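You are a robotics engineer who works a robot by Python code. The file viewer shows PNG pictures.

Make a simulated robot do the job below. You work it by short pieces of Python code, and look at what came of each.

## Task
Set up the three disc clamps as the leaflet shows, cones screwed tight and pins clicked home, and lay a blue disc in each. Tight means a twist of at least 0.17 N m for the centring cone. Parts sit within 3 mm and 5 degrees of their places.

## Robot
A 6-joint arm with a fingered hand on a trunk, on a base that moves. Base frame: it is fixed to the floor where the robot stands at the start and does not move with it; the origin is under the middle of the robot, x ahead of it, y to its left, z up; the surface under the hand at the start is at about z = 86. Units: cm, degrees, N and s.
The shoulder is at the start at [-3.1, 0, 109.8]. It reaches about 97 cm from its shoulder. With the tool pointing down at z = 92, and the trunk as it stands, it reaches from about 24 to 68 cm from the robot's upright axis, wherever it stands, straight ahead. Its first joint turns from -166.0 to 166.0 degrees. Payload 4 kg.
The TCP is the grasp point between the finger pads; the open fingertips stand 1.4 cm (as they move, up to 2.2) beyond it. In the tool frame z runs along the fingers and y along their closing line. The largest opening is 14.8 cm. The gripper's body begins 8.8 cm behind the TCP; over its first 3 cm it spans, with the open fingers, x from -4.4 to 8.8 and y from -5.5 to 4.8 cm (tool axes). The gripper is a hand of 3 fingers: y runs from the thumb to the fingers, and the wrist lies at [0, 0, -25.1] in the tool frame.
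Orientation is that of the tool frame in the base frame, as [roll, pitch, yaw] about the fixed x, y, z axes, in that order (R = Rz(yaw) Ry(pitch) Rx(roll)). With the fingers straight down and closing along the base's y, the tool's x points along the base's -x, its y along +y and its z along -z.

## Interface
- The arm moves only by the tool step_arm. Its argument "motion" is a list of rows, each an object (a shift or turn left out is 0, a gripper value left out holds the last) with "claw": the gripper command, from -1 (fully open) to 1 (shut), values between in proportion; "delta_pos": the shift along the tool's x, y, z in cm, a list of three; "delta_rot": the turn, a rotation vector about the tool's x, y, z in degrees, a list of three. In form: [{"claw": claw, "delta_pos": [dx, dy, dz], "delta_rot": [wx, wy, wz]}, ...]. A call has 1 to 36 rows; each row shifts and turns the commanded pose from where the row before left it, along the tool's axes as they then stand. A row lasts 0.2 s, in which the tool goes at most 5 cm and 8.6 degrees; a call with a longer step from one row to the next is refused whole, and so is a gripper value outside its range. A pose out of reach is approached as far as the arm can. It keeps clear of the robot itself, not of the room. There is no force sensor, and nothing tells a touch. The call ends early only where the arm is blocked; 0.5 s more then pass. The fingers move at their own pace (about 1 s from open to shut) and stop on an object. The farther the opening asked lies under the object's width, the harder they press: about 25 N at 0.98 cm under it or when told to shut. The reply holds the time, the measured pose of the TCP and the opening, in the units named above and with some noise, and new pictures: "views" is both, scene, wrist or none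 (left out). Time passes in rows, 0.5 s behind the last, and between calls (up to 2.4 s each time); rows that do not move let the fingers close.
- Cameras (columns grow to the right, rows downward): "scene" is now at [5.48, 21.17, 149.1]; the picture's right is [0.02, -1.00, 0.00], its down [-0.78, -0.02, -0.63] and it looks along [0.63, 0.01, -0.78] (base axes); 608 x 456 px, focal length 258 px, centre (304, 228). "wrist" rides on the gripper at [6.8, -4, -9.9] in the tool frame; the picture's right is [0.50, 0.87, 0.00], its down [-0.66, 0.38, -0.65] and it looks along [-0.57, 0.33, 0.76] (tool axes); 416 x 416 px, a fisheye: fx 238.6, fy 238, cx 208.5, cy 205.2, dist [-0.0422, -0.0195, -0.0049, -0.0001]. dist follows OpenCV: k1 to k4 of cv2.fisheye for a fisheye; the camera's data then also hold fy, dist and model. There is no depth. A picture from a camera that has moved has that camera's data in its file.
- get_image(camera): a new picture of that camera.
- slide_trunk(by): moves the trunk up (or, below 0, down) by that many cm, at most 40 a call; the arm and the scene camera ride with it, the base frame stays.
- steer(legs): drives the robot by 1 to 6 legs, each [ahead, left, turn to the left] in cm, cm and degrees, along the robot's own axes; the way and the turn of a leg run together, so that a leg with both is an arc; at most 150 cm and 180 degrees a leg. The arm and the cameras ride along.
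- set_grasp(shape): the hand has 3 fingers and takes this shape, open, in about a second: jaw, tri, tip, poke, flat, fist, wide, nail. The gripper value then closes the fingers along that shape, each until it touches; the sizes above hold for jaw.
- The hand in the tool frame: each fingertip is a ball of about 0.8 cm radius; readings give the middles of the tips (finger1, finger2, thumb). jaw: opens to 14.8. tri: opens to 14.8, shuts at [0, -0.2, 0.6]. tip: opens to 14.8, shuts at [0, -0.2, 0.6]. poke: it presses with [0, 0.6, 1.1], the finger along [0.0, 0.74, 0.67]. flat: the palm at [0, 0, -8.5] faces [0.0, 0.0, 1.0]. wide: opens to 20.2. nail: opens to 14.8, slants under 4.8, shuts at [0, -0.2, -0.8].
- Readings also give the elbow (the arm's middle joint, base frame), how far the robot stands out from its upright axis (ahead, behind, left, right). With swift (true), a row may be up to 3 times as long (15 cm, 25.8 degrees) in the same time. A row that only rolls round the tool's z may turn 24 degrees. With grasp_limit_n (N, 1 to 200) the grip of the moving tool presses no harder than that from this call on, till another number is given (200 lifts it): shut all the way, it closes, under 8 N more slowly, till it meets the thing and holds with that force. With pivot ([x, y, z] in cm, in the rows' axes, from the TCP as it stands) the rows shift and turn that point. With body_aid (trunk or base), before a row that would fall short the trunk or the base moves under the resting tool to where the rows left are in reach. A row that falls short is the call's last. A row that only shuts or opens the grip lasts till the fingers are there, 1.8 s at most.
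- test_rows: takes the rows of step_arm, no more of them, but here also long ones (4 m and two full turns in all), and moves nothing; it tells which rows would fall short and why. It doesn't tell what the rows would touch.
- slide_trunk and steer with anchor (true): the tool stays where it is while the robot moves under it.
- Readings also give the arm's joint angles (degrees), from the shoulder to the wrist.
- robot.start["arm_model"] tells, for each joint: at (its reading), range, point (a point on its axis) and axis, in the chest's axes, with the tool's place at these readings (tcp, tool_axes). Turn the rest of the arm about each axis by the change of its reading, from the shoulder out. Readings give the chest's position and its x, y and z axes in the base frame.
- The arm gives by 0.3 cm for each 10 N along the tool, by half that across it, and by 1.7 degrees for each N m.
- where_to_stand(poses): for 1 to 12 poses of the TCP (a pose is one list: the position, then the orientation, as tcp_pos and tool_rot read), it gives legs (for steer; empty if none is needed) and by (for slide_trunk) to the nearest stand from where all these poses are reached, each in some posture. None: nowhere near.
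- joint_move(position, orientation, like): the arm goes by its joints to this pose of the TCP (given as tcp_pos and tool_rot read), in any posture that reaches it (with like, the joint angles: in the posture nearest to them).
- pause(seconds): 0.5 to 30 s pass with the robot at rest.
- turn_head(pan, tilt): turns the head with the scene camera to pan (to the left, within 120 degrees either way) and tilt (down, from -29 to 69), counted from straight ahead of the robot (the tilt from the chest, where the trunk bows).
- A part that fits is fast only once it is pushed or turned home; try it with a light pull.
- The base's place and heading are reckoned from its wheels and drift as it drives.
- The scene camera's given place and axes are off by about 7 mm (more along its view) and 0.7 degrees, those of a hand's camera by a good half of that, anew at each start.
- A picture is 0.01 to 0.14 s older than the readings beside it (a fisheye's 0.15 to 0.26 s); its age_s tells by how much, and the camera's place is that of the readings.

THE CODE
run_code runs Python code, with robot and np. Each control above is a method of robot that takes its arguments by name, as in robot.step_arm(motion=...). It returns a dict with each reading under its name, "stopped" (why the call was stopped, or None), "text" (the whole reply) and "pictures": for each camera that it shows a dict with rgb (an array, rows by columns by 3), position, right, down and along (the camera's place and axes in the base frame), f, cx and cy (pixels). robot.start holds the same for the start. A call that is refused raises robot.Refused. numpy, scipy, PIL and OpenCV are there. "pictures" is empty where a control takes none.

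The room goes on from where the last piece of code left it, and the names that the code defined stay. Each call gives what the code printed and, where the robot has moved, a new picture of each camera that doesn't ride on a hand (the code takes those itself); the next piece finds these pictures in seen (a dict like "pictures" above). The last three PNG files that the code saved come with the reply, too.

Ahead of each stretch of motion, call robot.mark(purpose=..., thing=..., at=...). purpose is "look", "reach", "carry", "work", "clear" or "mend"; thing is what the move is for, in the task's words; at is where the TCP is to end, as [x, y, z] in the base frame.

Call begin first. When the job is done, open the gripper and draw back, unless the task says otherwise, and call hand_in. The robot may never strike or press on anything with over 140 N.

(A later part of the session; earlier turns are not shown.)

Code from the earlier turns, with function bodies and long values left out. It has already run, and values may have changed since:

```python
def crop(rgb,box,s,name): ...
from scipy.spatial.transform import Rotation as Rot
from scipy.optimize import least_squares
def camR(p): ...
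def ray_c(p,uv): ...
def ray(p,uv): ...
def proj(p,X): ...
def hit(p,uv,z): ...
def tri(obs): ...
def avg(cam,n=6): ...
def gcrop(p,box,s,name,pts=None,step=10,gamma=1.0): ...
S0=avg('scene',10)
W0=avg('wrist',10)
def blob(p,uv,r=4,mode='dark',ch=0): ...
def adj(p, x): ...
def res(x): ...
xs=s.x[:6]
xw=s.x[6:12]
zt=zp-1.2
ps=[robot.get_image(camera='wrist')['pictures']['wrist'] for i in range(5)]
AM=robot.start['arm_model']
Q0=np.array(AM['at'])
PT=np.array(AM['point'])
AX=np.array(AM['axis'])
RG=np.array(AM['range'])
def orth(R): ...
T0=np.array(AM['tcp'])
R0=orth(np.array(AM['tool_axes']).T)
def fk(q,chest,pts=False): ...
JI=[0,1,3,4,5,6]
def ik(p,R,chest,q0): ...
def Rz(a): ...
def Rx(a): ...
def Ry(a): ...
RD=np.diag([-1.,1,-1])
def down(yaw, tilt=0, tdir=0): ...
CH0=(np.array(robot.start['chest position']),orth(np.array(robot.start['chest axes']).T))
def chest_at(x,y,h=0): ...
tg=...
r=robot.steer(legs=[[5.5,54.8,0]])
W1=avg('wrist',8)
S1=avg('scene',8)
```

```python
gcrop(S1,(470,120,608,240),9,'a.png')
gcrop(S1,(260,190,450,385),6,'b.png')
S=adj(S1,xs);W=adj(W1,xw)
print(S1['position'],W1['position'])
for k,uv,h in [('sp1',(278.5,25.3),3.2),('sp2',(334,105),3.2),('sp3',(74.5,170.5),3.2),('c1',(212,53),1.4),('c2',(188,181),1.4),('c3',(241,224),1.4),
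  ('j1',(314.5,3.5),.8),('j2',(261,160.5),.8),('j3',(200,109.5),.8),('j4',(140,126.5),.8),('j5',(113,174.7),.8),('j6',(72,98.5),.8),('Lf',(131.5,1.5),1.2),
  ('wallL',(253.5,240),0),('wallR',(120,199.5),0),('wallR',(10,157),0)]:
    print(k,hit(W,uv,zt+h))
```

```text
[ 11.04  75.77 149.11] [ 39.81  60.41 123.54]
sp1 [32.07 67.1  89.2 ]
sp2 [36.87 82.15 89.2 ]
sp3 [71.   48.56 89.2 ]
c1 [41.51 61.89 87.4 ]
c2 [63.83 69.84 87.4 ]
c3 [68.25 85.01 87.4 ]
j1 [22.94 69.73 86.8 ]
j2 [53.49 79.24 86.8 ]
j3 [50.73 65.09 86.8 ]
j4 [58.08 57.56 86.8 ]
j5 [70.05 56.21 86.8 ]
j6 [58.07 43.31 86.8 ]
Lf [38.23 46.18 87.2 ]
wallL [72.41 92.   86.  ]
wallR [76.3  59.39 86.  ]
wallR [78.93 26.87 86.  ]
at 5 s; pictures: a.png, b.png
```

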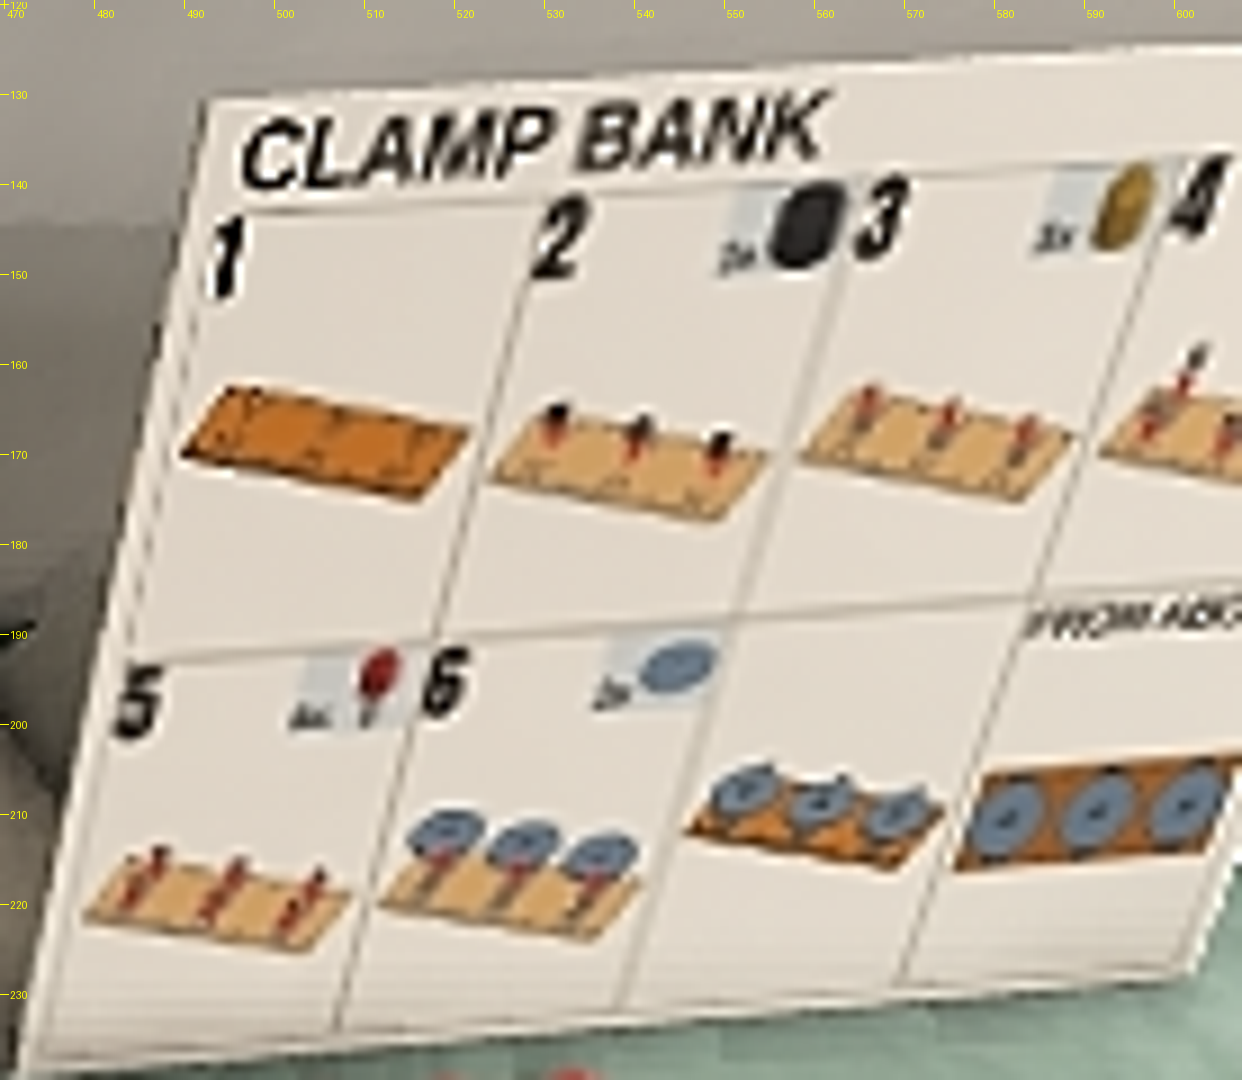

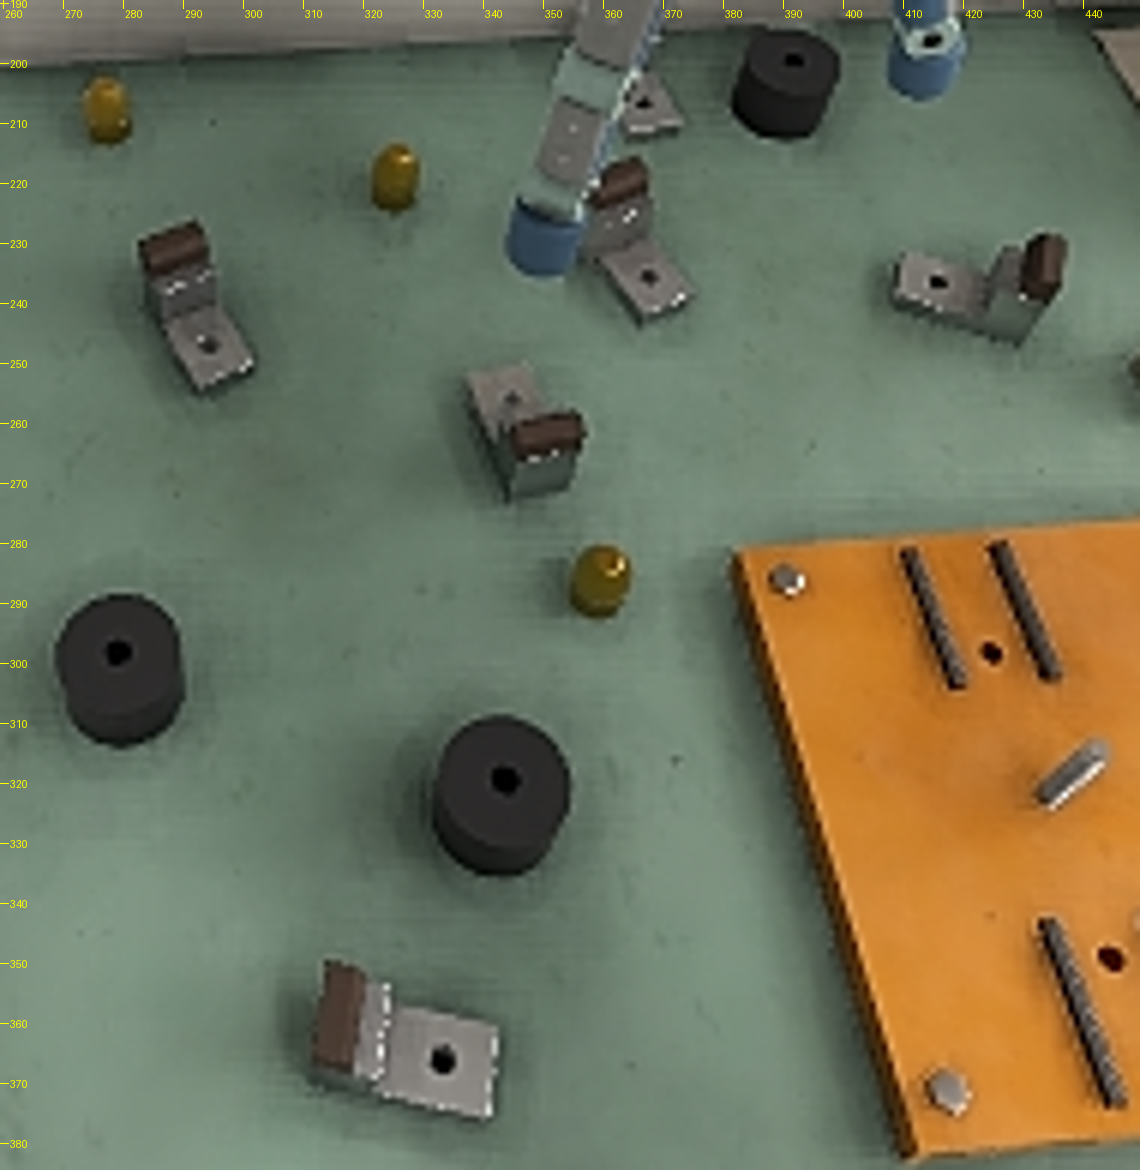

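```python
from scipy.spatial.transform import Slerp
def eul(r): return Rot.from_euler('xyz',r,degrees=True).as_matrix()
class St: pass
st=St(); st.p=np.array(r['tcp_pos'],float); st.R=eul(r['tool_rot']); st.claw=-1.; st.r=r
def claw_of(op,full=14.8): return float(np.clip(1-2*op/full,-1,1))
def ang(Ra,Rb): return np.degrees(np.linalg.norm(Rot.from_matrix(Ra.T@Rb).as_rotvec()))
def plan(wps,v=4.0,w=7.5,blend=4.0,vend=0.6,acc=1.3,p0=None,R0_=None,c0=None):
    """wps: list of (pos,R or None,claw or None). Returns list of (pos,R,claw) per row, corners rounded, eased."""
    P=[st.p.copy() if p0 is None else p0];RR=[st.R.copy() if R0_ is None else R0_];C=[st.claw if c0 is None else c0]
    for p,R,c in wps:
        P.append(np.array(p,float));RR.append(RR[-1] if R is None else R);C.append(C[-1] if c is None else c)
    n=len(P)-1;P=np.array(P)
    sl=Slerp(np.arange(n+1),Rot.from_matrix(RR))
    L=[max(np.linalg.norm(P[i+1]-P[i]),1e-6) for i in range(n)]
    us=np.linspace(0,n,400*n+1)
    X=np.stack([np.interp(us,np.arange(n+1),P[:,k]) for k in range(3)],1)
    for i in range(1,n):
        b=min(blend,L[i-1]*.48,L[i]*.48);ua=i-b/L[i-1];ub=i+b/L[i]
        A=P[i]+(P[i-1]-P[i])*b/L[i-1];B=P[i]+(P[i+1]-P[i])*b/L[i]
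        m=(us>ua)&(us<ub);t=np.where(us[m]<i,.5*(us[m]-ua)/(i-ua),.5+.5*(us[m]-i)/(ub-i))[:,None]
        X[m]=(1-t)**2*A+2*t*(1-t)*P[i]+t**2*B
    Rs=sl(us);dA=np.degrees((Rs[:-1].inv()*Rs[1:]).magnitude());dX=np.linalg.norm(np.diff(X,axis=0),axis=1)
    ds=np.maximum(np.maximum(dX,dA*v/w),1e-7);s=np.r_[0,np.cumsum(ds)];T=s[-1]
    sm=(s[1:]+s[:-1])/2
    vel=np.minimum(v,np.minimum(np.sqrt(min(v,.6)**2+2*acc*sm),np.sqrt(min(v,vend)**2*.5+2*acc*.6*(T-sm))))
    tt=np.r_[0,np.cumsum(ds/vel)];N=max(1,int(np.ceil(tt[-1])))
    uu=np.interp(np.linspace(0,tt[-1],N+1)[1:],tt,us)
    return [(np.array([np.interp(u,us,X[:,k]) for k in range(3)]),sl(min(u,n)).as_matrix(),float(np.interp(u,np.arange(n+1),C))) for u in uu]
def rows_of(seq):
    p,R=st.p,st.R;rows=[]
    for p2,R2,c in seq:
        rows.append({'claw':float(c),'delta_pos':[float(a) for a in R.T@(p2-p)],'delta_rot':[float(a) for a in np.degrees(Rot.from_matrix(R.T@R2).as_rotvec())]});p,R=p2,R2
    return rows
def show(r):
    e=np.array(r['tcp_pos'])-st.p; er=np.degrees(Rot.from_matrix(eul(r['tool_rot'])@st.R.T).as_rotvec())
    print('t',r['clock'],'tcp',r['tcp_pos'],'err',e,'roterr',er,'open',r['opening'],'q',r['joint angles'],'stopped',r['stopped'])
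def run(seq,**kw):
    for i in range(0,len(seq),36):
        part=seq[i:i+36]
        r=robot.step_arm(motion=rows_of(part),**kw); st.r=r
        st.p,st.R,st.claw=part[-1][0].copy(),part[-1][1].copy(),part[-1][2]
        if r['stopped']:
            print('STOPPED',r['text']); st.p=np.array(r['tcp_pos'],float); st.R=eul(r['tool_rot']); raise RuntimeError('stopped')
    show(r); return r
def chest(): return (np.array(st.r['chest position']),orth(np.array(st.r['chest axes']).T))
def check(seq,verbose=True):
    q=np.array(st.r['joint angles'],float);Q=[];E=[]
    for p,R,c in seq:
        q,e=ik(p,R,chest(),q);Q.append(q);E.append(e)
    Q=np.array(Q)
    if verbose: print('rows',len(seq),'maxerr %.2f'%max(E),'qmin',Q.min(0),'qmax',Q.max(0),'qend',Q[-1])
    return max(E)<0.1
def go(wps,kw={},**k):
    seq=plan(wps,**k); assert check(seq),'out of reach'; return run(seq,**kw)
VIEWS={}
def snap(name,n=6):
    p=avg('wrist',n);p['tcp']=np.array(st.r['tcp_pos']);p['R']=eul(st.r['tool_rot']);p['tips']=np.array(st.r['fingertips']);p['cmd']=(st.p.copy(),st.R.copy());VIEWS[name]=p;return p
W1['tcp']=st.p.copy();W1['R']=st.R.copy();W1['tips']=np.array(r['fingertips']);W1['cmd']=(st.p.copy(),st.R.copy());VIEWS['w1']=W1
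robot.mark(purpose='reach',thing='black spacer 1',at=[32.1,67.1,88])
r=go([((34,66.8,101),down(-35),claw_of(8)),((32.1,67.1,95),down(-45),claw_of(7.6))])
print(r['text'])
p=snap('sp1_pre');print(p['position'],p['age_s']);gcrop(p,(0,0,416,416),3,'a.png',step=20)
```

```text
rows 10 maxerr 0.00 qmin [-24.26  -4.43   0.    98.84  -6.38  34.91 -72.96] qmax [-14.3    2.01   0.   136.7   -2.33  70.56 -15.76] qend [-24.26   0.45   0.   136.7   -6.38  34.91 -15.76]
t 7.9 tcp [32.06, 67.07, 94.86] err [-0.04 -0.03 -0.14] roterr [-0.14  0.   -0.  ] open 7.56 q [-24.3, 0.6, 0.0, 136.7, -6.6, 34.7, -15.6] stopped None
clock: 7.9
tcp_pos: [32.06, 67.07, 94.86]
tool_rot: [-179.9, 0.1, 135.0]
opening: 7.56
shape: jaw
fingertips: [[3.96, 2.3, 0.64], [-3.85, 2.31, 0.64], [0.04, -4.63, 0.63]]
joint angles: [-24.3, 0.6, 0.0, 136.7, -6.6, 34.7, -15.6]
elbow: [12.05, 56.14, 146.13]
joints allow a turn about the tool's z of: [190.0, -150.0]
trunk travel left (down, up): [-25.0, 6.7]
robot x, y, heading: [5.58, 54.96, 0.4]
stands out: [34.2, 29.3, 33.3, 26.0]
chest position: [-0.52, 54.66, 110.32]
chest axes: [[0.9881, 0.0, -0.1541], [0.0001, 1.0, 0.0001], [0.1541, -0.0001, 0.9881]]
head pan, tilt: [1.2, 51.1]
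[ 24.51  69.18 104.72] 0.207
at 8 s; pictures: scene, a.png
```

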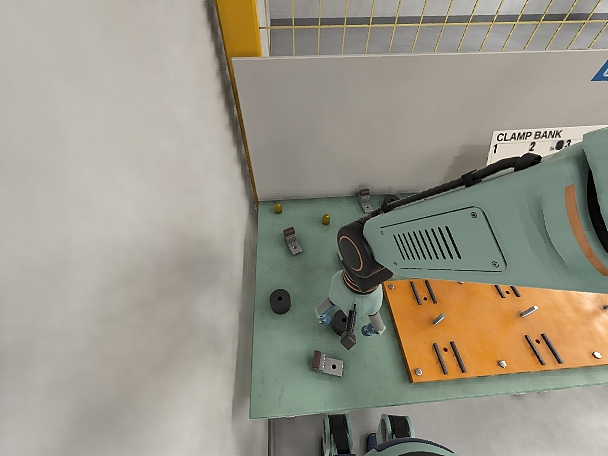

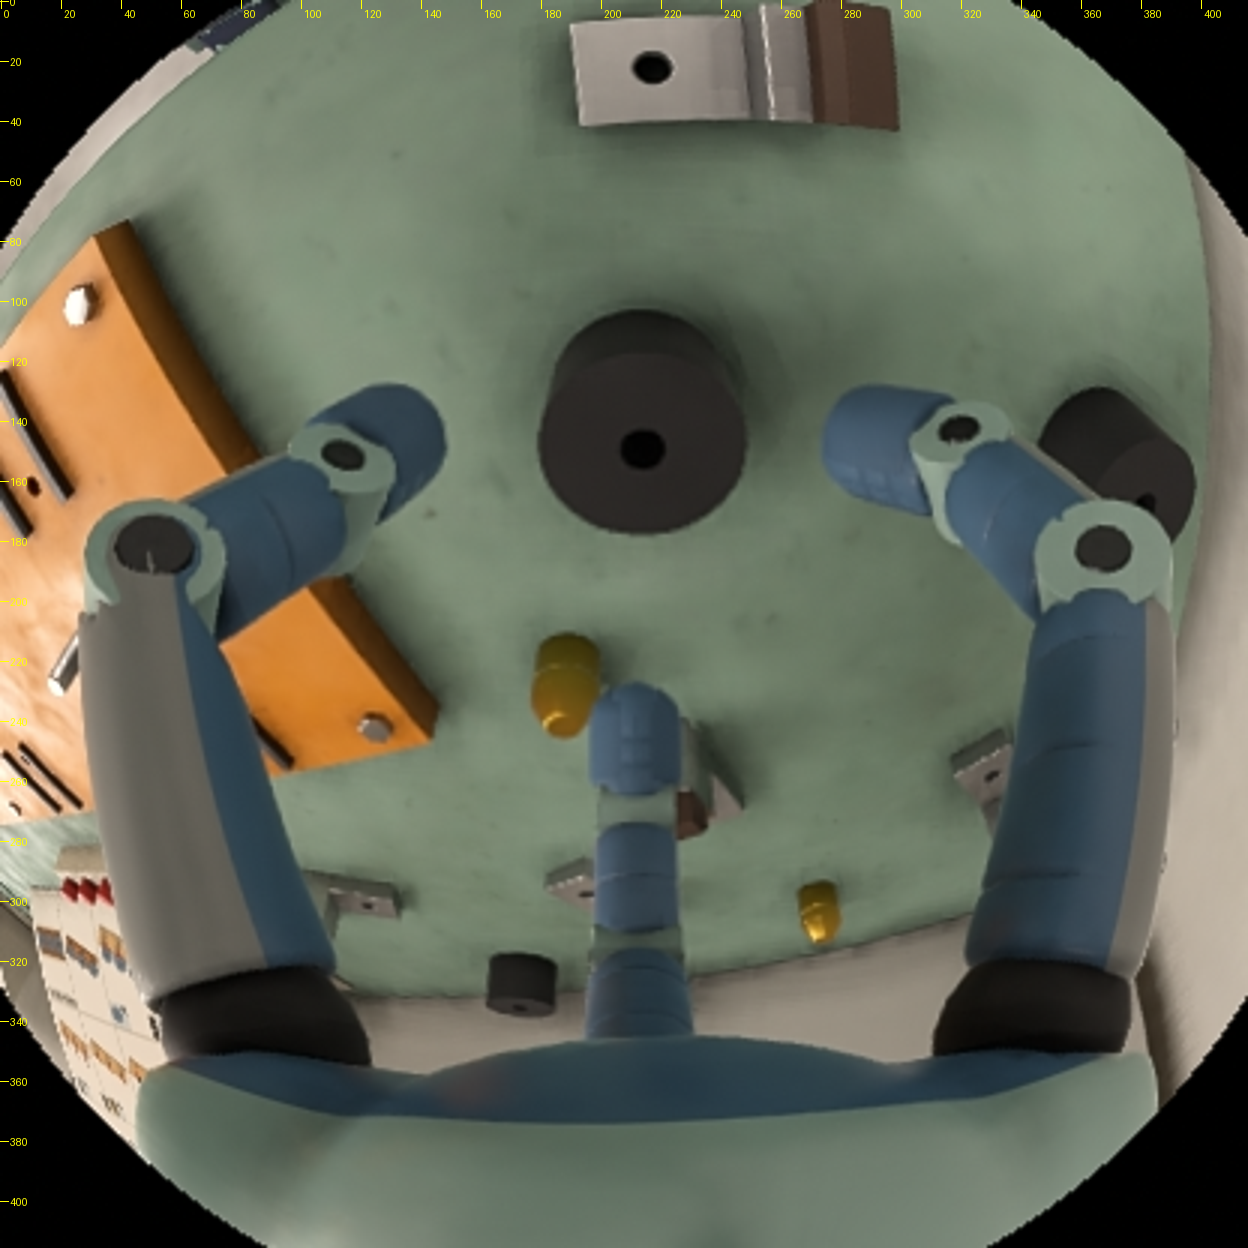

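```python
p_old=VIEWS['sp1_pre']
r0=robot.get_image(camera='wrist');print(r0['text'],r0['taken'])
p=snap('sp1_pre');print(p['position'],p_old['position'],p['along']*100,p_old['along']*100)
def dblob(p,uv,r,ch=0,frac=.5):
    u,v=int(round(uv[0])),int(round(uv[1]))
    x0,y0=max(u-r,0),max(v-r,0)
    g=p['rgb'][y0:v+r+1,x0:u+r+1,ch].astype(float)
    bg=np.median(np.r_[g[0],g[-1],g[:,0],g[:,-1]]);lo=g.min()
    wgt=np.clip(((bg-g)/(bg-lo)-(frac-.2))/.4,0,1)
    from scipy import ndimage as ni
    lab,n=ni.label(wgt>0);k=lab[np.unravel_index(np.argmin(g+0.5*np.hypot(*np.mgrid[y0-v:y0-v+g.shape[0],x0-u:x0-u+g.shape[1]])),g.shape)];wgt[lab!=k]=0
    yy,xx=np.mgrid[y0:y0+g.shape[0],x0:x0+g.shape[1]]
    return np.array([(wgt*xx).sum(),(wgt*yy).sum()])/wgt.sum()
print(dblob(p,(214,149),11),dblob(p_old,(214,149),11))
print('cam in tool',p['R'].T@(p['position']-p['tcp']),W1['R'].T@(W1['position']-W1['tcp']))
print(p['R'].T@camR(p)*100); print(W1['R'].T@camR(W1)*100)
for x in (np.zeros(6),xw):
    A=adj(W1,x);B=adj(p,x)
    print('sp1',tri([(A,dblob(W1,(278.5,25.3),6)),(B,dblob(p,(214,149),11))]))
    print('j1',tri([(A,dblob(W1,(314.5,3.5),4)),(B,dblob(p,(217,22),10))]))
    print('corner',tri([(A,(172.5,43.5)),(B,(144,245.5))]))
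    print('screw',tri([(A,(167,31)),(B,(124,242.5))]))
    print('j2',tri([(A,(261,160.5)),(B,(330.3,258.3))]))
    print('j6',tri([(A,(72,98.5)),(B,(122,301.5))]))
gcrop(p,(150,80,290,260),7,'a.png',gamma=.6)
gcrop(p,(170,0,320,60),8,'b.png',gamma=.8)
```

```text
taken 
[ 24.51  69.18 104.72] [ 24.51  69.18 104.72] [ 63.22 -16.96 -75.6 ] [ 63.22 -16.96 -75.6 ]
[213.8  149.34] [213.79 149.33]
cam in tool [ 6.81 -3.86 -9.87] [ 6.83 -3.87 -9.82]
[[ 50.15 -65.46 -56.57]
 [ 86.52  37.89  32.85]
 [ -0.07 -65.41  75.64]]
[[ 50.06 -65.53 -56.56]
 [ 86.57  37.92  32.69]
 [  0.03 -65.33  75.71]]
sp1 (array([32.12, 67.29, 89.52]), [array([0.9, 1.2]), array([-3.1, -0.5])])
j1 (array([23.09, 69.9 , 87.02]), [array([0.7, 1.1]), array([-3.3, -0.6])])
corner (array([42.78, 56.28, 87.64]), [array([0.8, 1.2]), array([-1.9, -0.3])])
screw (array([41.21, 54.58, 88.2 ]), [array([0.6, 0.9]), array([-1.6, -0.3])])
j2 (array([53.21, 79.18, 87.13]), [array([0.9, 0.7]), array([-1.3, -0.1])])
j6 (array([57.81, 43.64, 87.08]), [array([0.5, 0.7]), array([-0.9, -0.2])])
sp1 (array([32.21, 67.23, 89.61]), [array([0.7, 0.9]), array([-2.4, -0.4])])
j1 (array([23.14, 69.84, 87.06]), [array([0.6, 0.8]), array([-2.5, -0.5])])
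corner (array([42.88, 56.23, 87.8 ]), [array([0.6, 0.9]), array([-1.5, -0.3])])
screw (array([41.31, 54.52, 88.36]), [array([0.4, 0.6]), array([-1.1, -0.2])])
j2 (array([53.32, 79.17, 87.31]), [array([0.8, 0.6]), array([-1.1, -0.1])])
j6 (array([57.88, 43.65, 87.31]), [array([0.3, 0.5]), array([-0.6, -0.1])])
at 8 s; pictures: a.png, b.png
```

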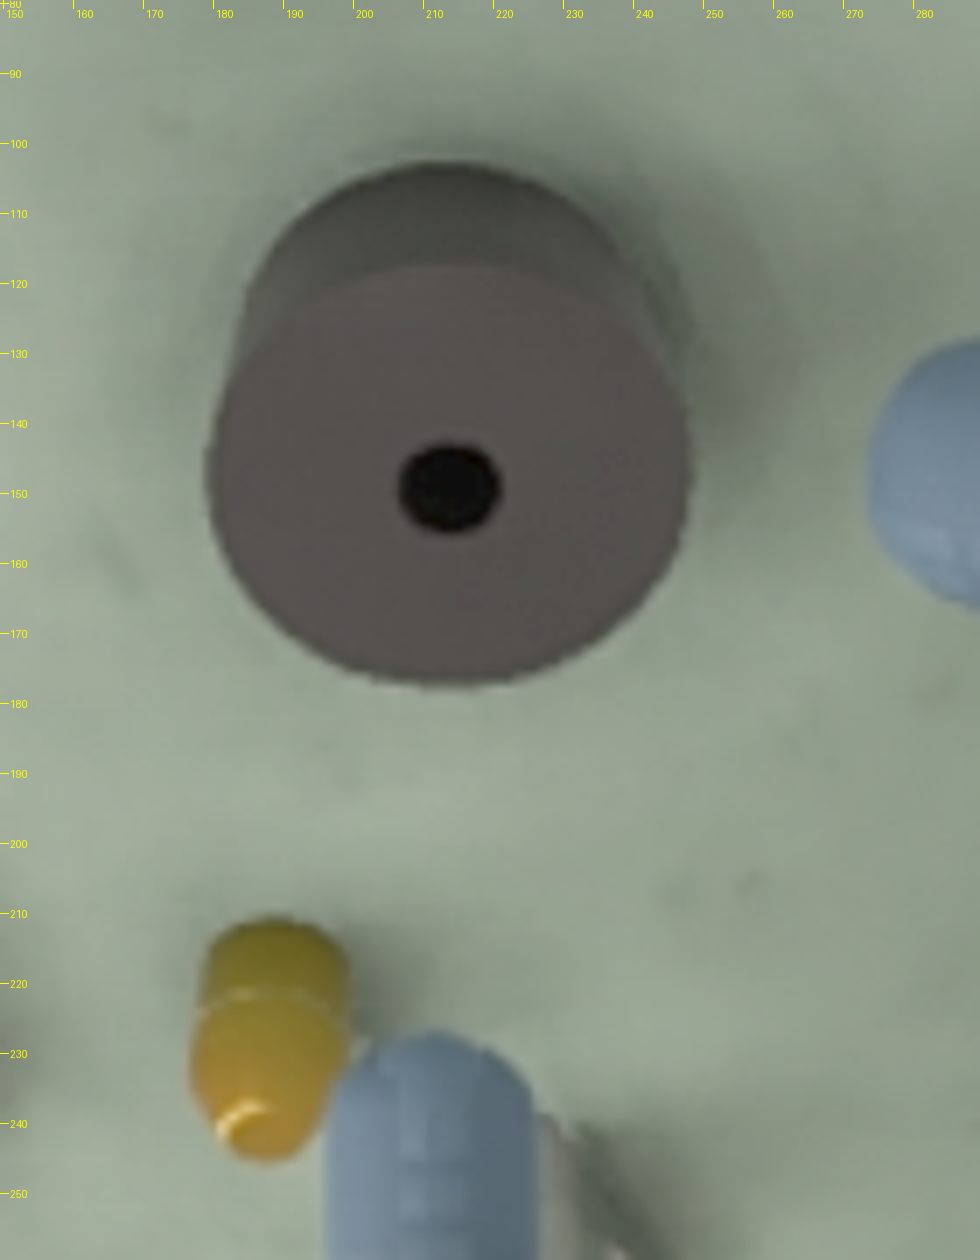

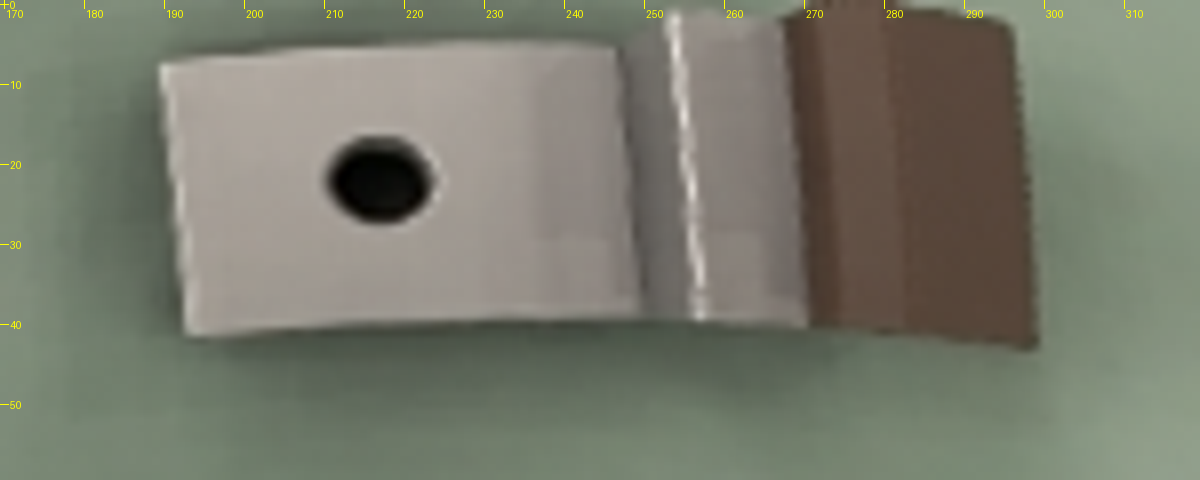

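```python
robot.mark(purpose='reach',thing='black spacer 1',at=[32.15,67.2,88.7])
seq=plan([((32.15,67.2,88.7),None,claw_of(6.4))],v=2.5)
seq.append((seq[-1][0],seq[-1][1],claw_of(3.8)))
r=run(seq,grasp_limit_n=15)
print(r['fingertips'])
p=snap('sp1_grasp');gcrop(p,(0,0,416,416),3,'a.png',step=20,gamma=.8)
```

```text
t 10.2 tcp [32.1, 67.21, 88.53] err [-0.05  0.01 -0.17] roterr [-0.14 -0.    0.1 ] open 4.64 q [-23.9, 10.5, 0.0, 138.9, -9.5, 22.8, -12.7] stopped None
[[2.51, 1.36, 0.48], [-2.58, 1.47, 0.49], [0.04, -2.91, 0.49]]
at 10 s; pictures: scene, a.png
```

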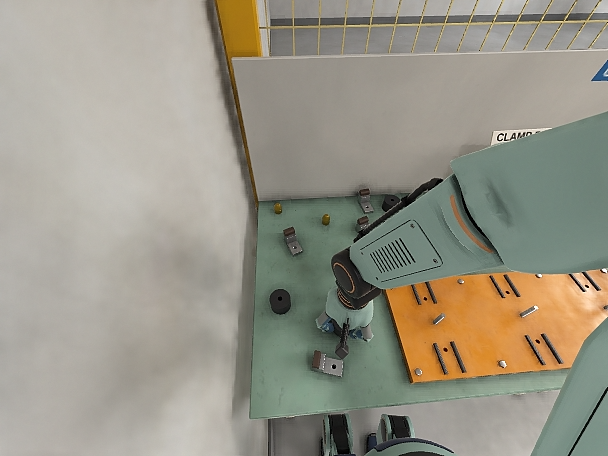

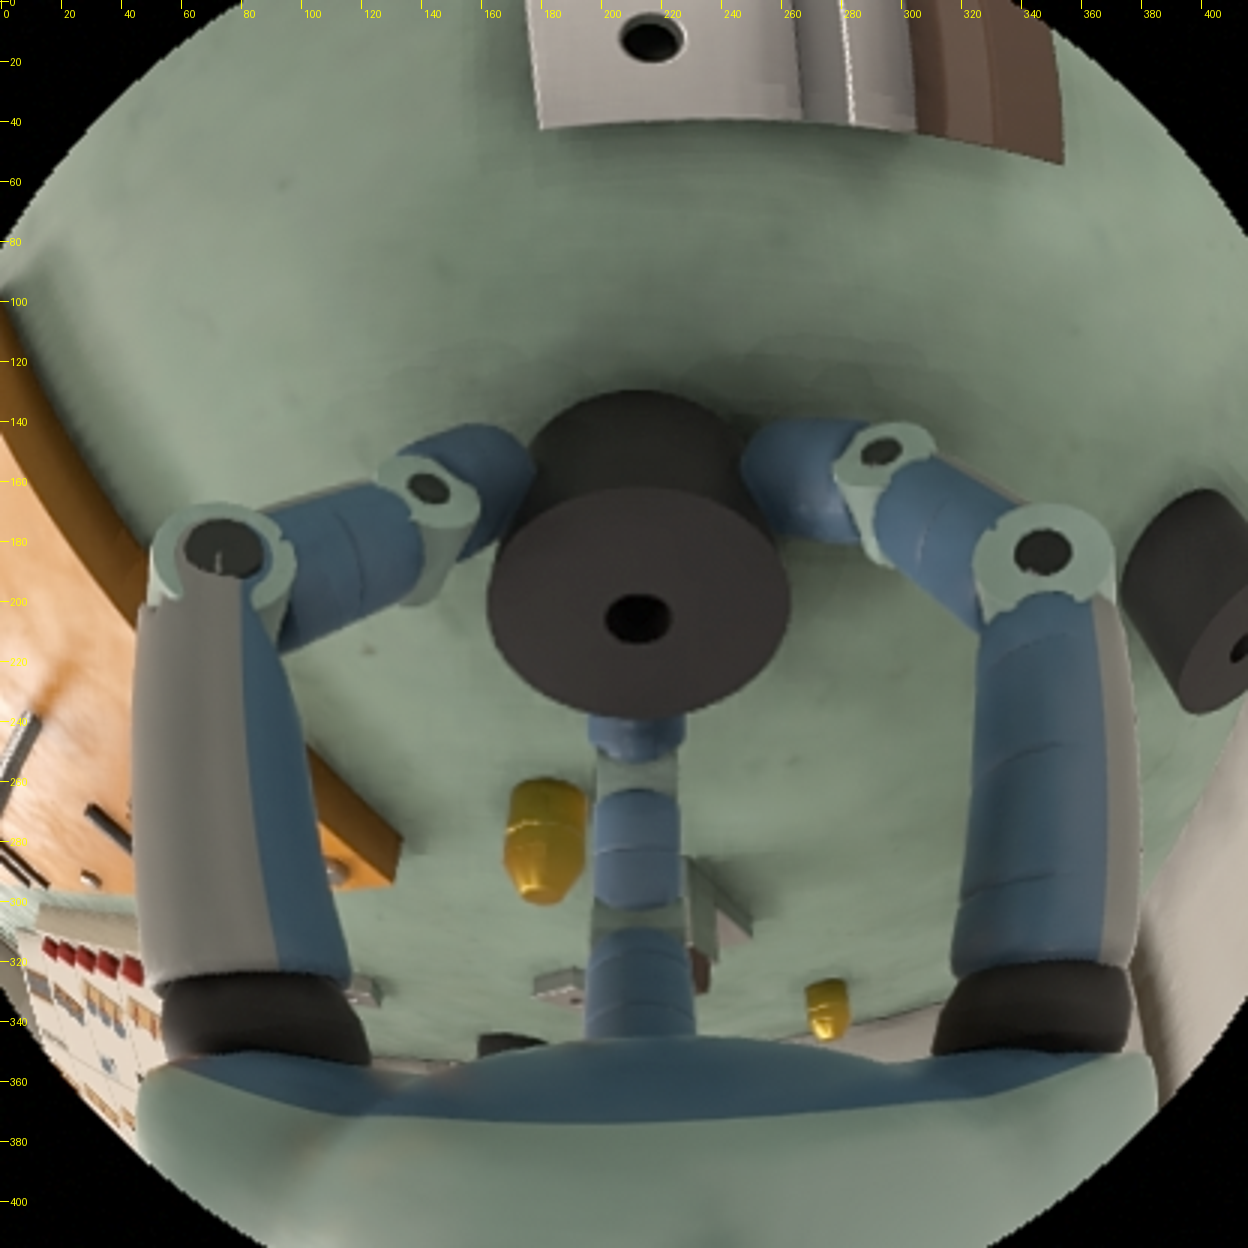

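```python
robot.mark(purpose='carry',thing='black spacer 1',at=[32.45,45.8,89.9])
r=go([((32.3,66,98),down(-55),None),((32.45,45.8,101),down(-114.5),None)],blend=6)
print(r['fingertips'])
p=snap('L_hi');gcrop(p,(0,0,416,416),3,'a.png',step=20,gamma=.8)
```

```text
rows 14 maxerr 0.00 qmin [-23.44  -9.55   0.   134.    -8.33  25.05 -13.02] qmax [ 18.07   8.29   0.   138.74   3.8   46.17   4.  ] qend [ 18.07  -8.54   0.   134.     3.8   46.17   4.  ]
t 13.6 tcp [32.51, 45.85, 100.87] err [ 0.06  0.05 -0.13] roterr [-0.14  0.17  0.1 ] open 4.65 q [17.7, -8.4, 0.0, 134.1, 3.4, 45.8, 4.5] stopped None
[[2.51, 1.36, 0.48], [-2.7, 1.36, 0.54], [0.04, -2.91, 0.49]]
at 14 s; pictures: scene, a.png
```

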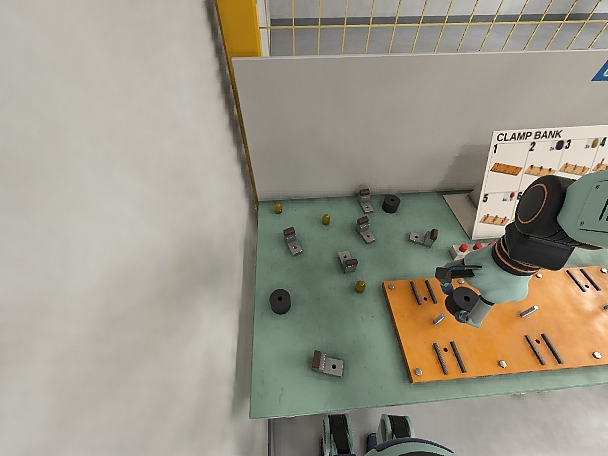

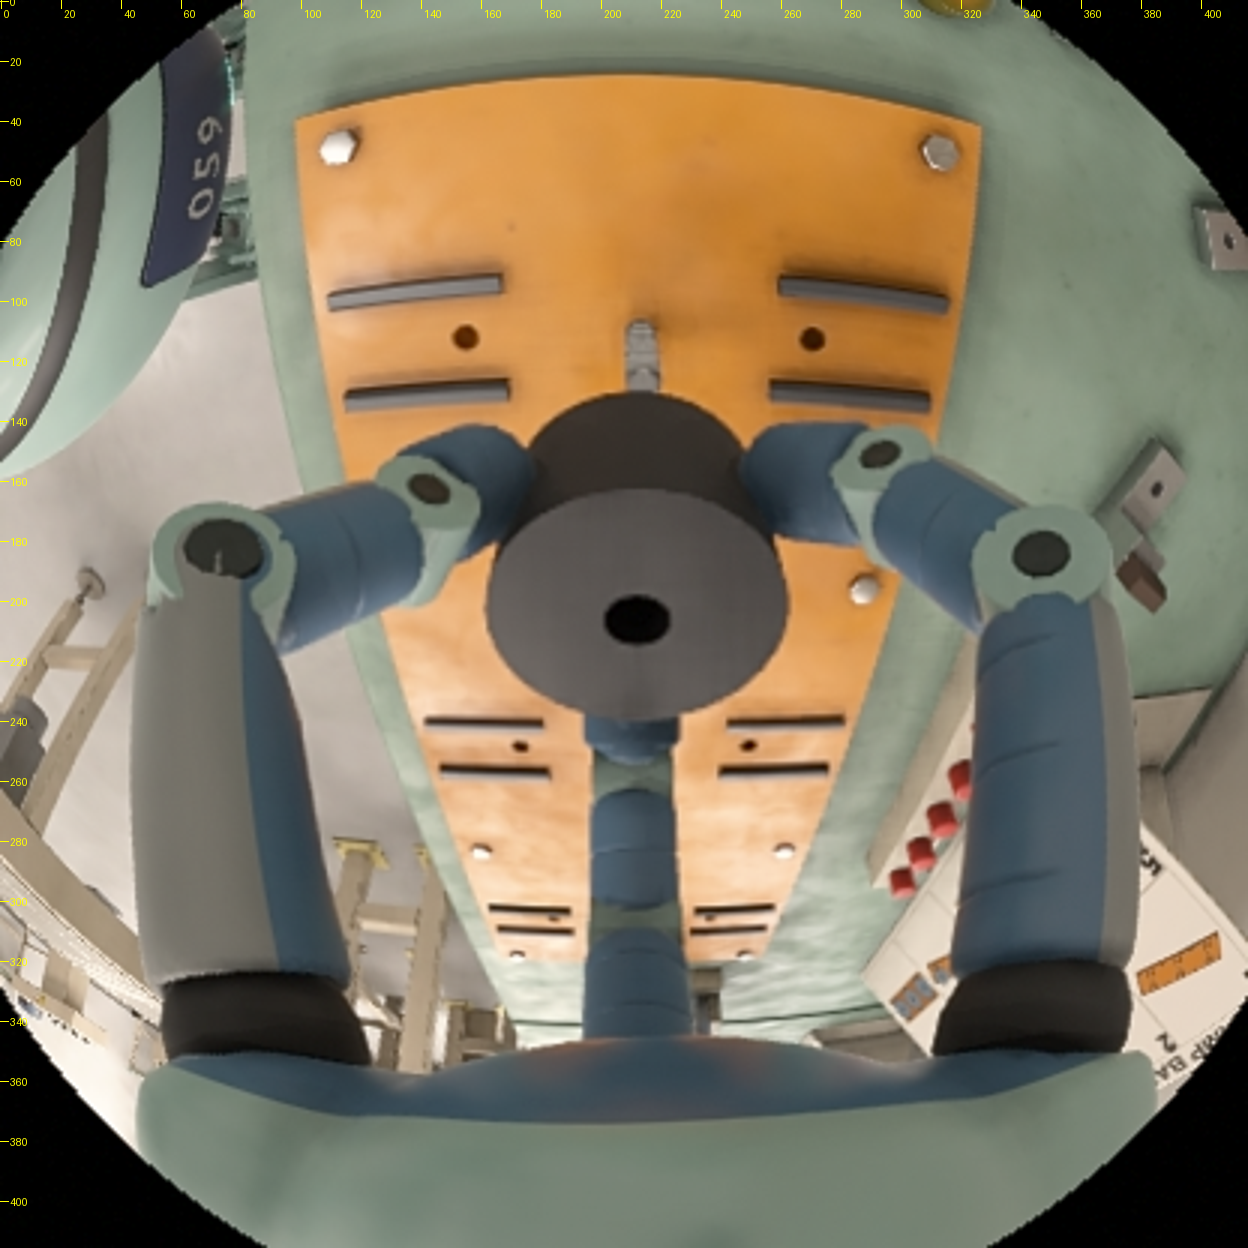

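```python
VIEWS['w0']=W0
def ept(p,uv,r,ch=0,n=48):
    """centre of a dark ellipse from its half-level outline"""
    from scipy import ndimage as ni
    c=dblob(p,uv,r,ch)
    return c
OBS=[] # view, point, uv, sigma
def add(v,k,uv,sig=.2,r=None,ch=0):
    p=VIEWS[v]
    u=dblob(p,uv,r,ch) if r else np.array(uv,float)
    for o in list(OBS):
        if o[0]==v and o[1]==k: OBS.remove(o) if False else OBS.pop([i for i,x in enumerate(OBS) if x is o][0])
    OBS.append((v,k,u,sig)); return u
for k,uv,rr in [('Rn',(208,14),6),('Rf',(175,79),6),('Mn',(328,80),4),('Mf',(293,134),4),('Ln',(391.5,141),3)]: add('w0',k,uv,.25,rr)
for k,uv,rr in [('Ln',(155,112),7),('Lf',(270,112.5),7),('Mn',(173,248),4),('Mf',(249,248),4),('Rn',(184,305.5),2),('Rf',(236,305.5),2),('j6',(385,162.5),4),('j3',(409,80),4)]: print(k,add('L_hi',k,uv,.2 if k[0]=='L' else .35,rr))
for k,uv,rr in [('sp1',(278.5,25.3),6),('j1',(314.5,3.5),4),('j3',(200,109.5),5),('j6',(72,98.5),4),('j2',(261,160.5),4),('sp2',(334,105),4)]: print(k,add('w1',k,uv,.3,rr))
for k,uv,rr in [('sp1',(214,149),11),('j1',(217,22),10),('Ln',(10.5,161.5),4),('j2',(330.3,258.3),3),('j6',(122,301.5),3)]: print(k,add('sp1_pre',k,uv,.3 if rr>3 else .6,rr))
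print(add('sp1_grasp','j1',(216.5,13),.4,15))
add('w1','cornerLf',(172.5,43.5),.7);add('sp1_pre','cornerLf',(144,245.5),.7);add('L_hi','cornerLf',(326.3,41.5),.7)
add('w1','scrLf',(167,31),.6);add('sp1_pre','scrLf',(124,242.5),.6);add('L_hi','scrLf',(312.7,50.3),.6)
add('sp1_pre','scrLn',(25.3,101),.6);add('L_hi','scrLn',(112,48.7),.6)
gcrop(VIEWS['L_hi'],(90,20,340,140),5,'a.png',pts=[o[2] for o in OBS if o[0]=='L_hi'])
gcrop(VIEWS['w1'],(40,0,350,180),4,'b.png',pts=[o[2] for o in OBS if o[0]=='w1'],step=20)
gcrop(VIEWS['sp1_pre'],(0,60,180,320),4,'c.png',pts=[o[2] for o in OBS if o[0]=='sp1_pre'],step=20)
```

```text
Ln [154.79 112.13]
Lf [270.41 112.67]
Mn [173.1  248.51]
Mf [249.1  248.13]
Rn [184.   304.77]
Rf [236.09 304.74]
j6 [385.09 162.74]
j3 [409.02  80.07]
sp1 [278.84  25.41]
j1 [314.59   3.59]
j3 [200.05 109.52]
j6 [71.92 98.4 ]
j2 [260.98 160.5 ]
sp2 [334.38 105.32]
sp1 [213.8  149.34]
j1 [216.97  22.16]
Ln [ 10.55 161.66]
j2 [330.14 258.14]
j6 [121.95 301.48]
[216.55  12.39]
at 14 s; pictures: a.png, b.png, c.png
```

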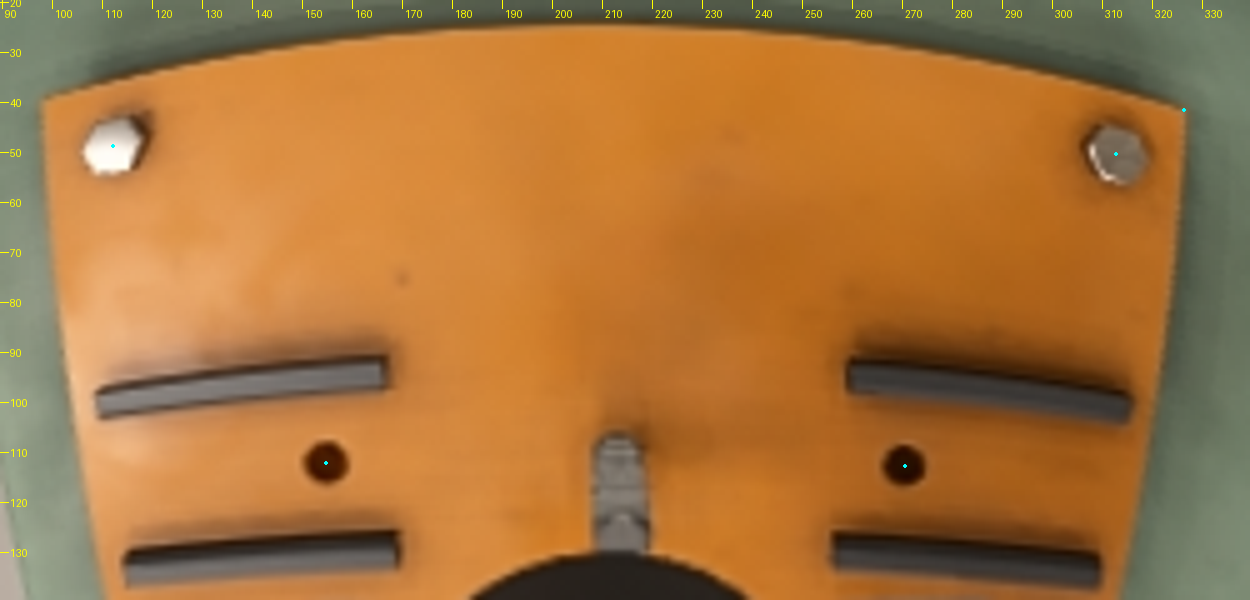

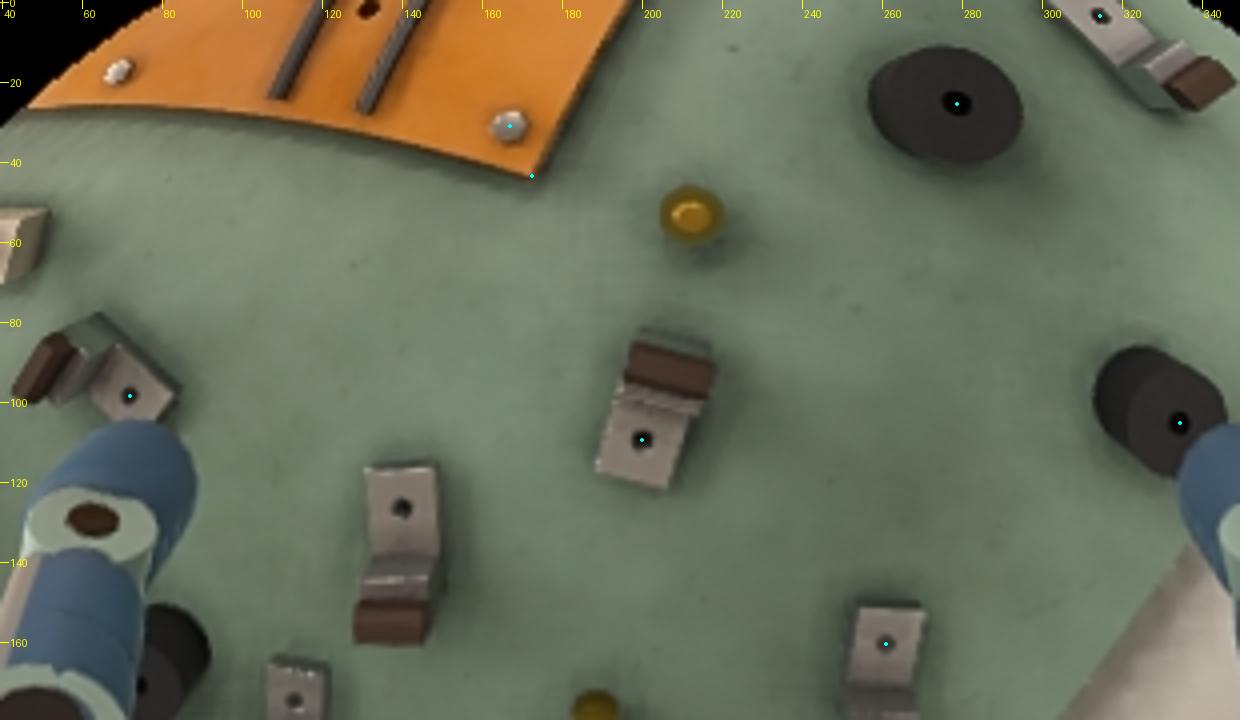

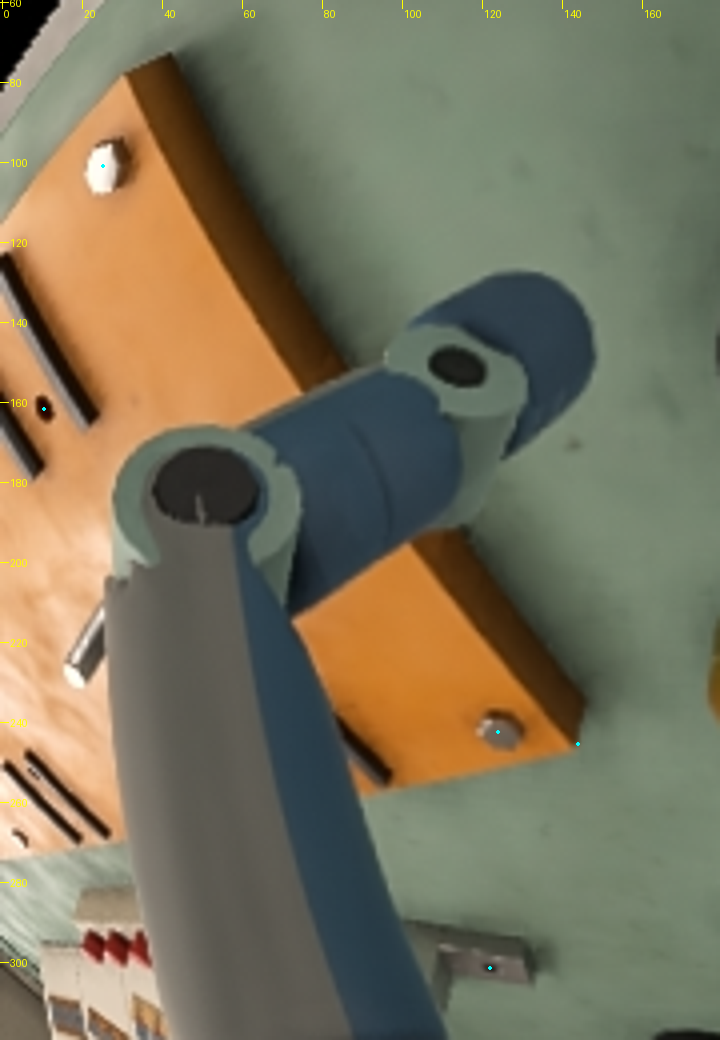

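```python
add('w1','Lf',(131.4,1.4),.6)
add('sp1_pre','cornerLn',(30.2,77.6),.7);add('L_hi','cornerLn',(97.7,39.5),.7)
add('sp1_pre','studL',(18.3,228.5),.8)
add('sp1_grasp','sp1g',(212,206),.2,14)
STAND={'w0':0}   # default stand 1
def platept(k,pl):
    x,y,yaw,z,d,rh=pl[:6]
    if k in('Ln','Lf','Mn','Mf','Rn','Rf'): loc=np.array([rh if k[1]=='f' else -rh,{'L':d,'M':0,'R':-d}[k[0]],0])
    elif k.startswith('stud'): loc=np.array([0,{'L':d,'M':0,'R':-d}[k[4]],pl[6]])
    elif k.startswith('corner'): loc=np.array([pl[7] if k[7]=='f' else -pl[7],pl[8] if k[6]=='L' else -pl[8],0])
    else: return None
    return np.array([x,y,z])+Rz(yaw)@loc
BA={'xw':np.zeros(6),'pl':np.array([34.5,24.5,5.6,87.5,21.4,5.9,5,12,31.]),'pts':{},'st':{},'dv':{}}
REF=1
def ba(verbose=True,sp=.04,sr=.08,extra=None):
    views=sorted({o[0] for o in OBS});stands=sorted({STAND.get(v,1) for v in views}-{REF})
    names=sorted({o[1] for o in OBS if platept(o[1],BA['pl']) is None})
    for k in names:
        if k not in BA['pts']:
            oo=[o for o in OBS if o[1]==k]
            BA['pts'][k]=tri([(VIEWS[o[0]],o[2]) for o in oo])[0] if len(oo)>1 else hit(VIEWS[oo[0][0]],oo[0][2],89.4)
    x0=np.r_[BA['xw'],BA['pl'],np.ravel([BA['dv'].get(v,np.zeros(6)) for v in views]),np.ravel([BA['st'].get(s,np.zeros(3)) for s in stands]),np.ravel([BA['pts'][k] for k in names])]
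    def unpack(x):
        i=15;dv={v:x[i+6*j:i+6*j+6] for j,v in enumerate(views)};i+=6*len(views)
        sd={s:x[i+3*j:i+3*j+3] for j,s in enumerate(stands)};i+=3*len(stands)
        return x[:6],x[6:15],dv,sd,{k:x[i+3*j:i+3*j+3] for j,k in enumerate(names)}
    def f(x,detail=False):
        xw,pl,dv,sd,pts=unpack(x);cams={v:adj(adj(VIEWS[v],xw),dv[v]) for v in views};r=[];det=[]
        for v in views:
            oo=[o for o in OBS if o[0]==v]
            X=np.array([pts[o[1]] if o[1] in pts else platept(o[1],pl) for o in oo])
            s=STAND.get(v,1)
            if s!=REF: X=(X-[35,25,0])@Rz(sd[s][2]).T+[35+sd[s][0],25+sd[s][1],0]
            e=proj(cams[v],X)-np.array([o[2] for o in oo])
            r+=list((e/np.array([o[3] for o in oo])[:,None]).ravel());det.append((v,{o[1]:tuple(np.round(a,1)) for o,a in zip(oo,e)}))
            r+=list(dv[v][:3]/sp)+list(dv[v][3:]/sr)
        r+=list(xw[:3]/.3)+list(xw[3:]/.35)
        for s in stands: r+=list(sd[s]/2)
        for k in names: r+=list((pts[k]-BA['pts'][k])/20)
        r+=list((pl-BA['pl'])/20)
        jz=[pts[k][2] for k in names if k[0]=='j' and len(k)==2]; r+=list((np.array(jz)-np.mean(jz))/.02)
        sz=[pts[k][2] for k in names if k[:2]=='sp']; r+=list((np.array(sz)-np.mean(sz))/.03)
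        if extra: r+=extra(xw,pl,pts,cams)
        return det if detail else np.array(r)
    s=least_squares(f,x0,loss='soft_l1',f_scale=2.)
    xw,pl,dv,sd,pts=unpack(s.x);BA.update(xw=xw,pl=pl);BA['dv'].update(dv);BA['st'].update(sd);BA['pts'].update(pts)
    C=np.linalg.pinv(s.jac.T@s.jac);sg=np.sqrt(np.diag(C))
    print('cost',round(s.cost,1),'n',len(s.fun)-len(x0),'\nxw',xw,'+-',sg[:6],'\npl',pl,'+-',sg[6:15],'\nstands',sd)
    if verbose:
        for v,d in f(s.x,True): print(v,dv[v],{k:(float(a),float(b)) for k,(a,b) in d.items()})
        print({k:np.round(a,2).tolist() for k,a in pts.items()})
ba()
def cam(v):
    p=VIEWS[v] if isinstance(v,str) else v
    return adj(p,BA['xw'])
g=VIEWS['sp1_grasp'];print('held spacer in tool',g['R'].T@(BA['pts']['sp1g']-g['tcp']))
print('stud L',platept('studL',BA['pl']))
```

```text
cost 494.9 n 83 
xw [-0.36  0.19  0.16 -0.15  0.41  0.24] +- [0.08 0.22 0.25 0.12 0.21 0.15] 
pl [34.77 25.41  5.69 87.98 20.97  5.79  4.78 11.13 29.93] +- [0.15 0.13 0.23 0.33 0.08 0.02 0.11 0.05 0.11] 
stands {0: array([-0.24, -0.36, -0.09])}
L_hi [-0.01 -0.06  0.05  0.12 -0.01 -0.16] {'Ln': (-0.0, 0.1), 'Lf': (0.1, 0.1), 'Mn': (0.1, -0.6), 'Mf': (-0.2, -0.6), 'Rn': (0.2, 0.2), 'Rf': (-0.1, -0.1), 'j6': (0.1, 0.2), 'j3': (-10.5, -1.4), 'cornerLf': (0.3, 0.3), 'scrLf': (0.1, 0.5), 'scrLn': (-0.1, 0.0), 'cornerLn': (-0.0, -0.3)}
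sp1_grasp [ 0.02  0.03  0.04 -0.04  0.01  0.01] {'j1': (0.1, 0.3), 'sp1g': (0.0, -0.0)}
sp1_pre [-0.03  0.   -0.05 -0.04 -0.06 -0.01] {'sp1': (0.0, 0.0), 'j1': (-0.1, -0.2), 'Ln': (-0.2, -0.1), 'j2': (-0.2, 0.4), 'j6': (0.2, 0.7), 'cornerLf': (-0.4, 0.6), 'scrLf': (0.3, 0.0), 'scrLn': (0.1, 0.1), 'cornerLn': (0.3, -0.0), 'studL': (-0.2, -0.1)}
w0 [ 0.    0.01 -0.01 -0.03  0.09  0.07] {'Rn': (-0.1, -0.1), 'Rf': (0.1, 0.2), 'Mn': (-0.3, -0.1), 'Mf': (-0.0, -0.4), 'Ln': (1.8, 1.4)}
w1 [ 0.01  0.01 -0.02 -0.01 -0.01  0.06] {'sp1': (-0.0, -0.1), 'j1': (0.2, -0.0), 'j3': (-59.2, 0.6), 'j6': (0.1, -0.2), 'j2': (0.1, -0.0), 'sp2': (0.0, -0.0), 'cornerLf': (0.4, -0.3), 'scrLf': (0.5, -0.4), 'Lf': (0.9, 0.3)}
{'j1': [23.42, 69.76, 87.49], 'j2': [53.41, 79.02, 87.49], 'j3': [55.05, 56.73, 87.5], 'j6': [57.71, 43.89, 87.49], 'scrLf': [41.33, 54.63, 88.43], 'scrLn': [22.52, 52.76, 88.34], 'sp1': [32.36, 67.18, 89.68], 'sp1g': [32.26, 67.25, 89.68], 'sp2': [37.11, 82.11, 89.68]}
held spacer in tool [-0.09  0.14 -1.15]
stud L [32.7  46.28 92.76]
at 14 s; pictures: none, as the robot has not moved
```

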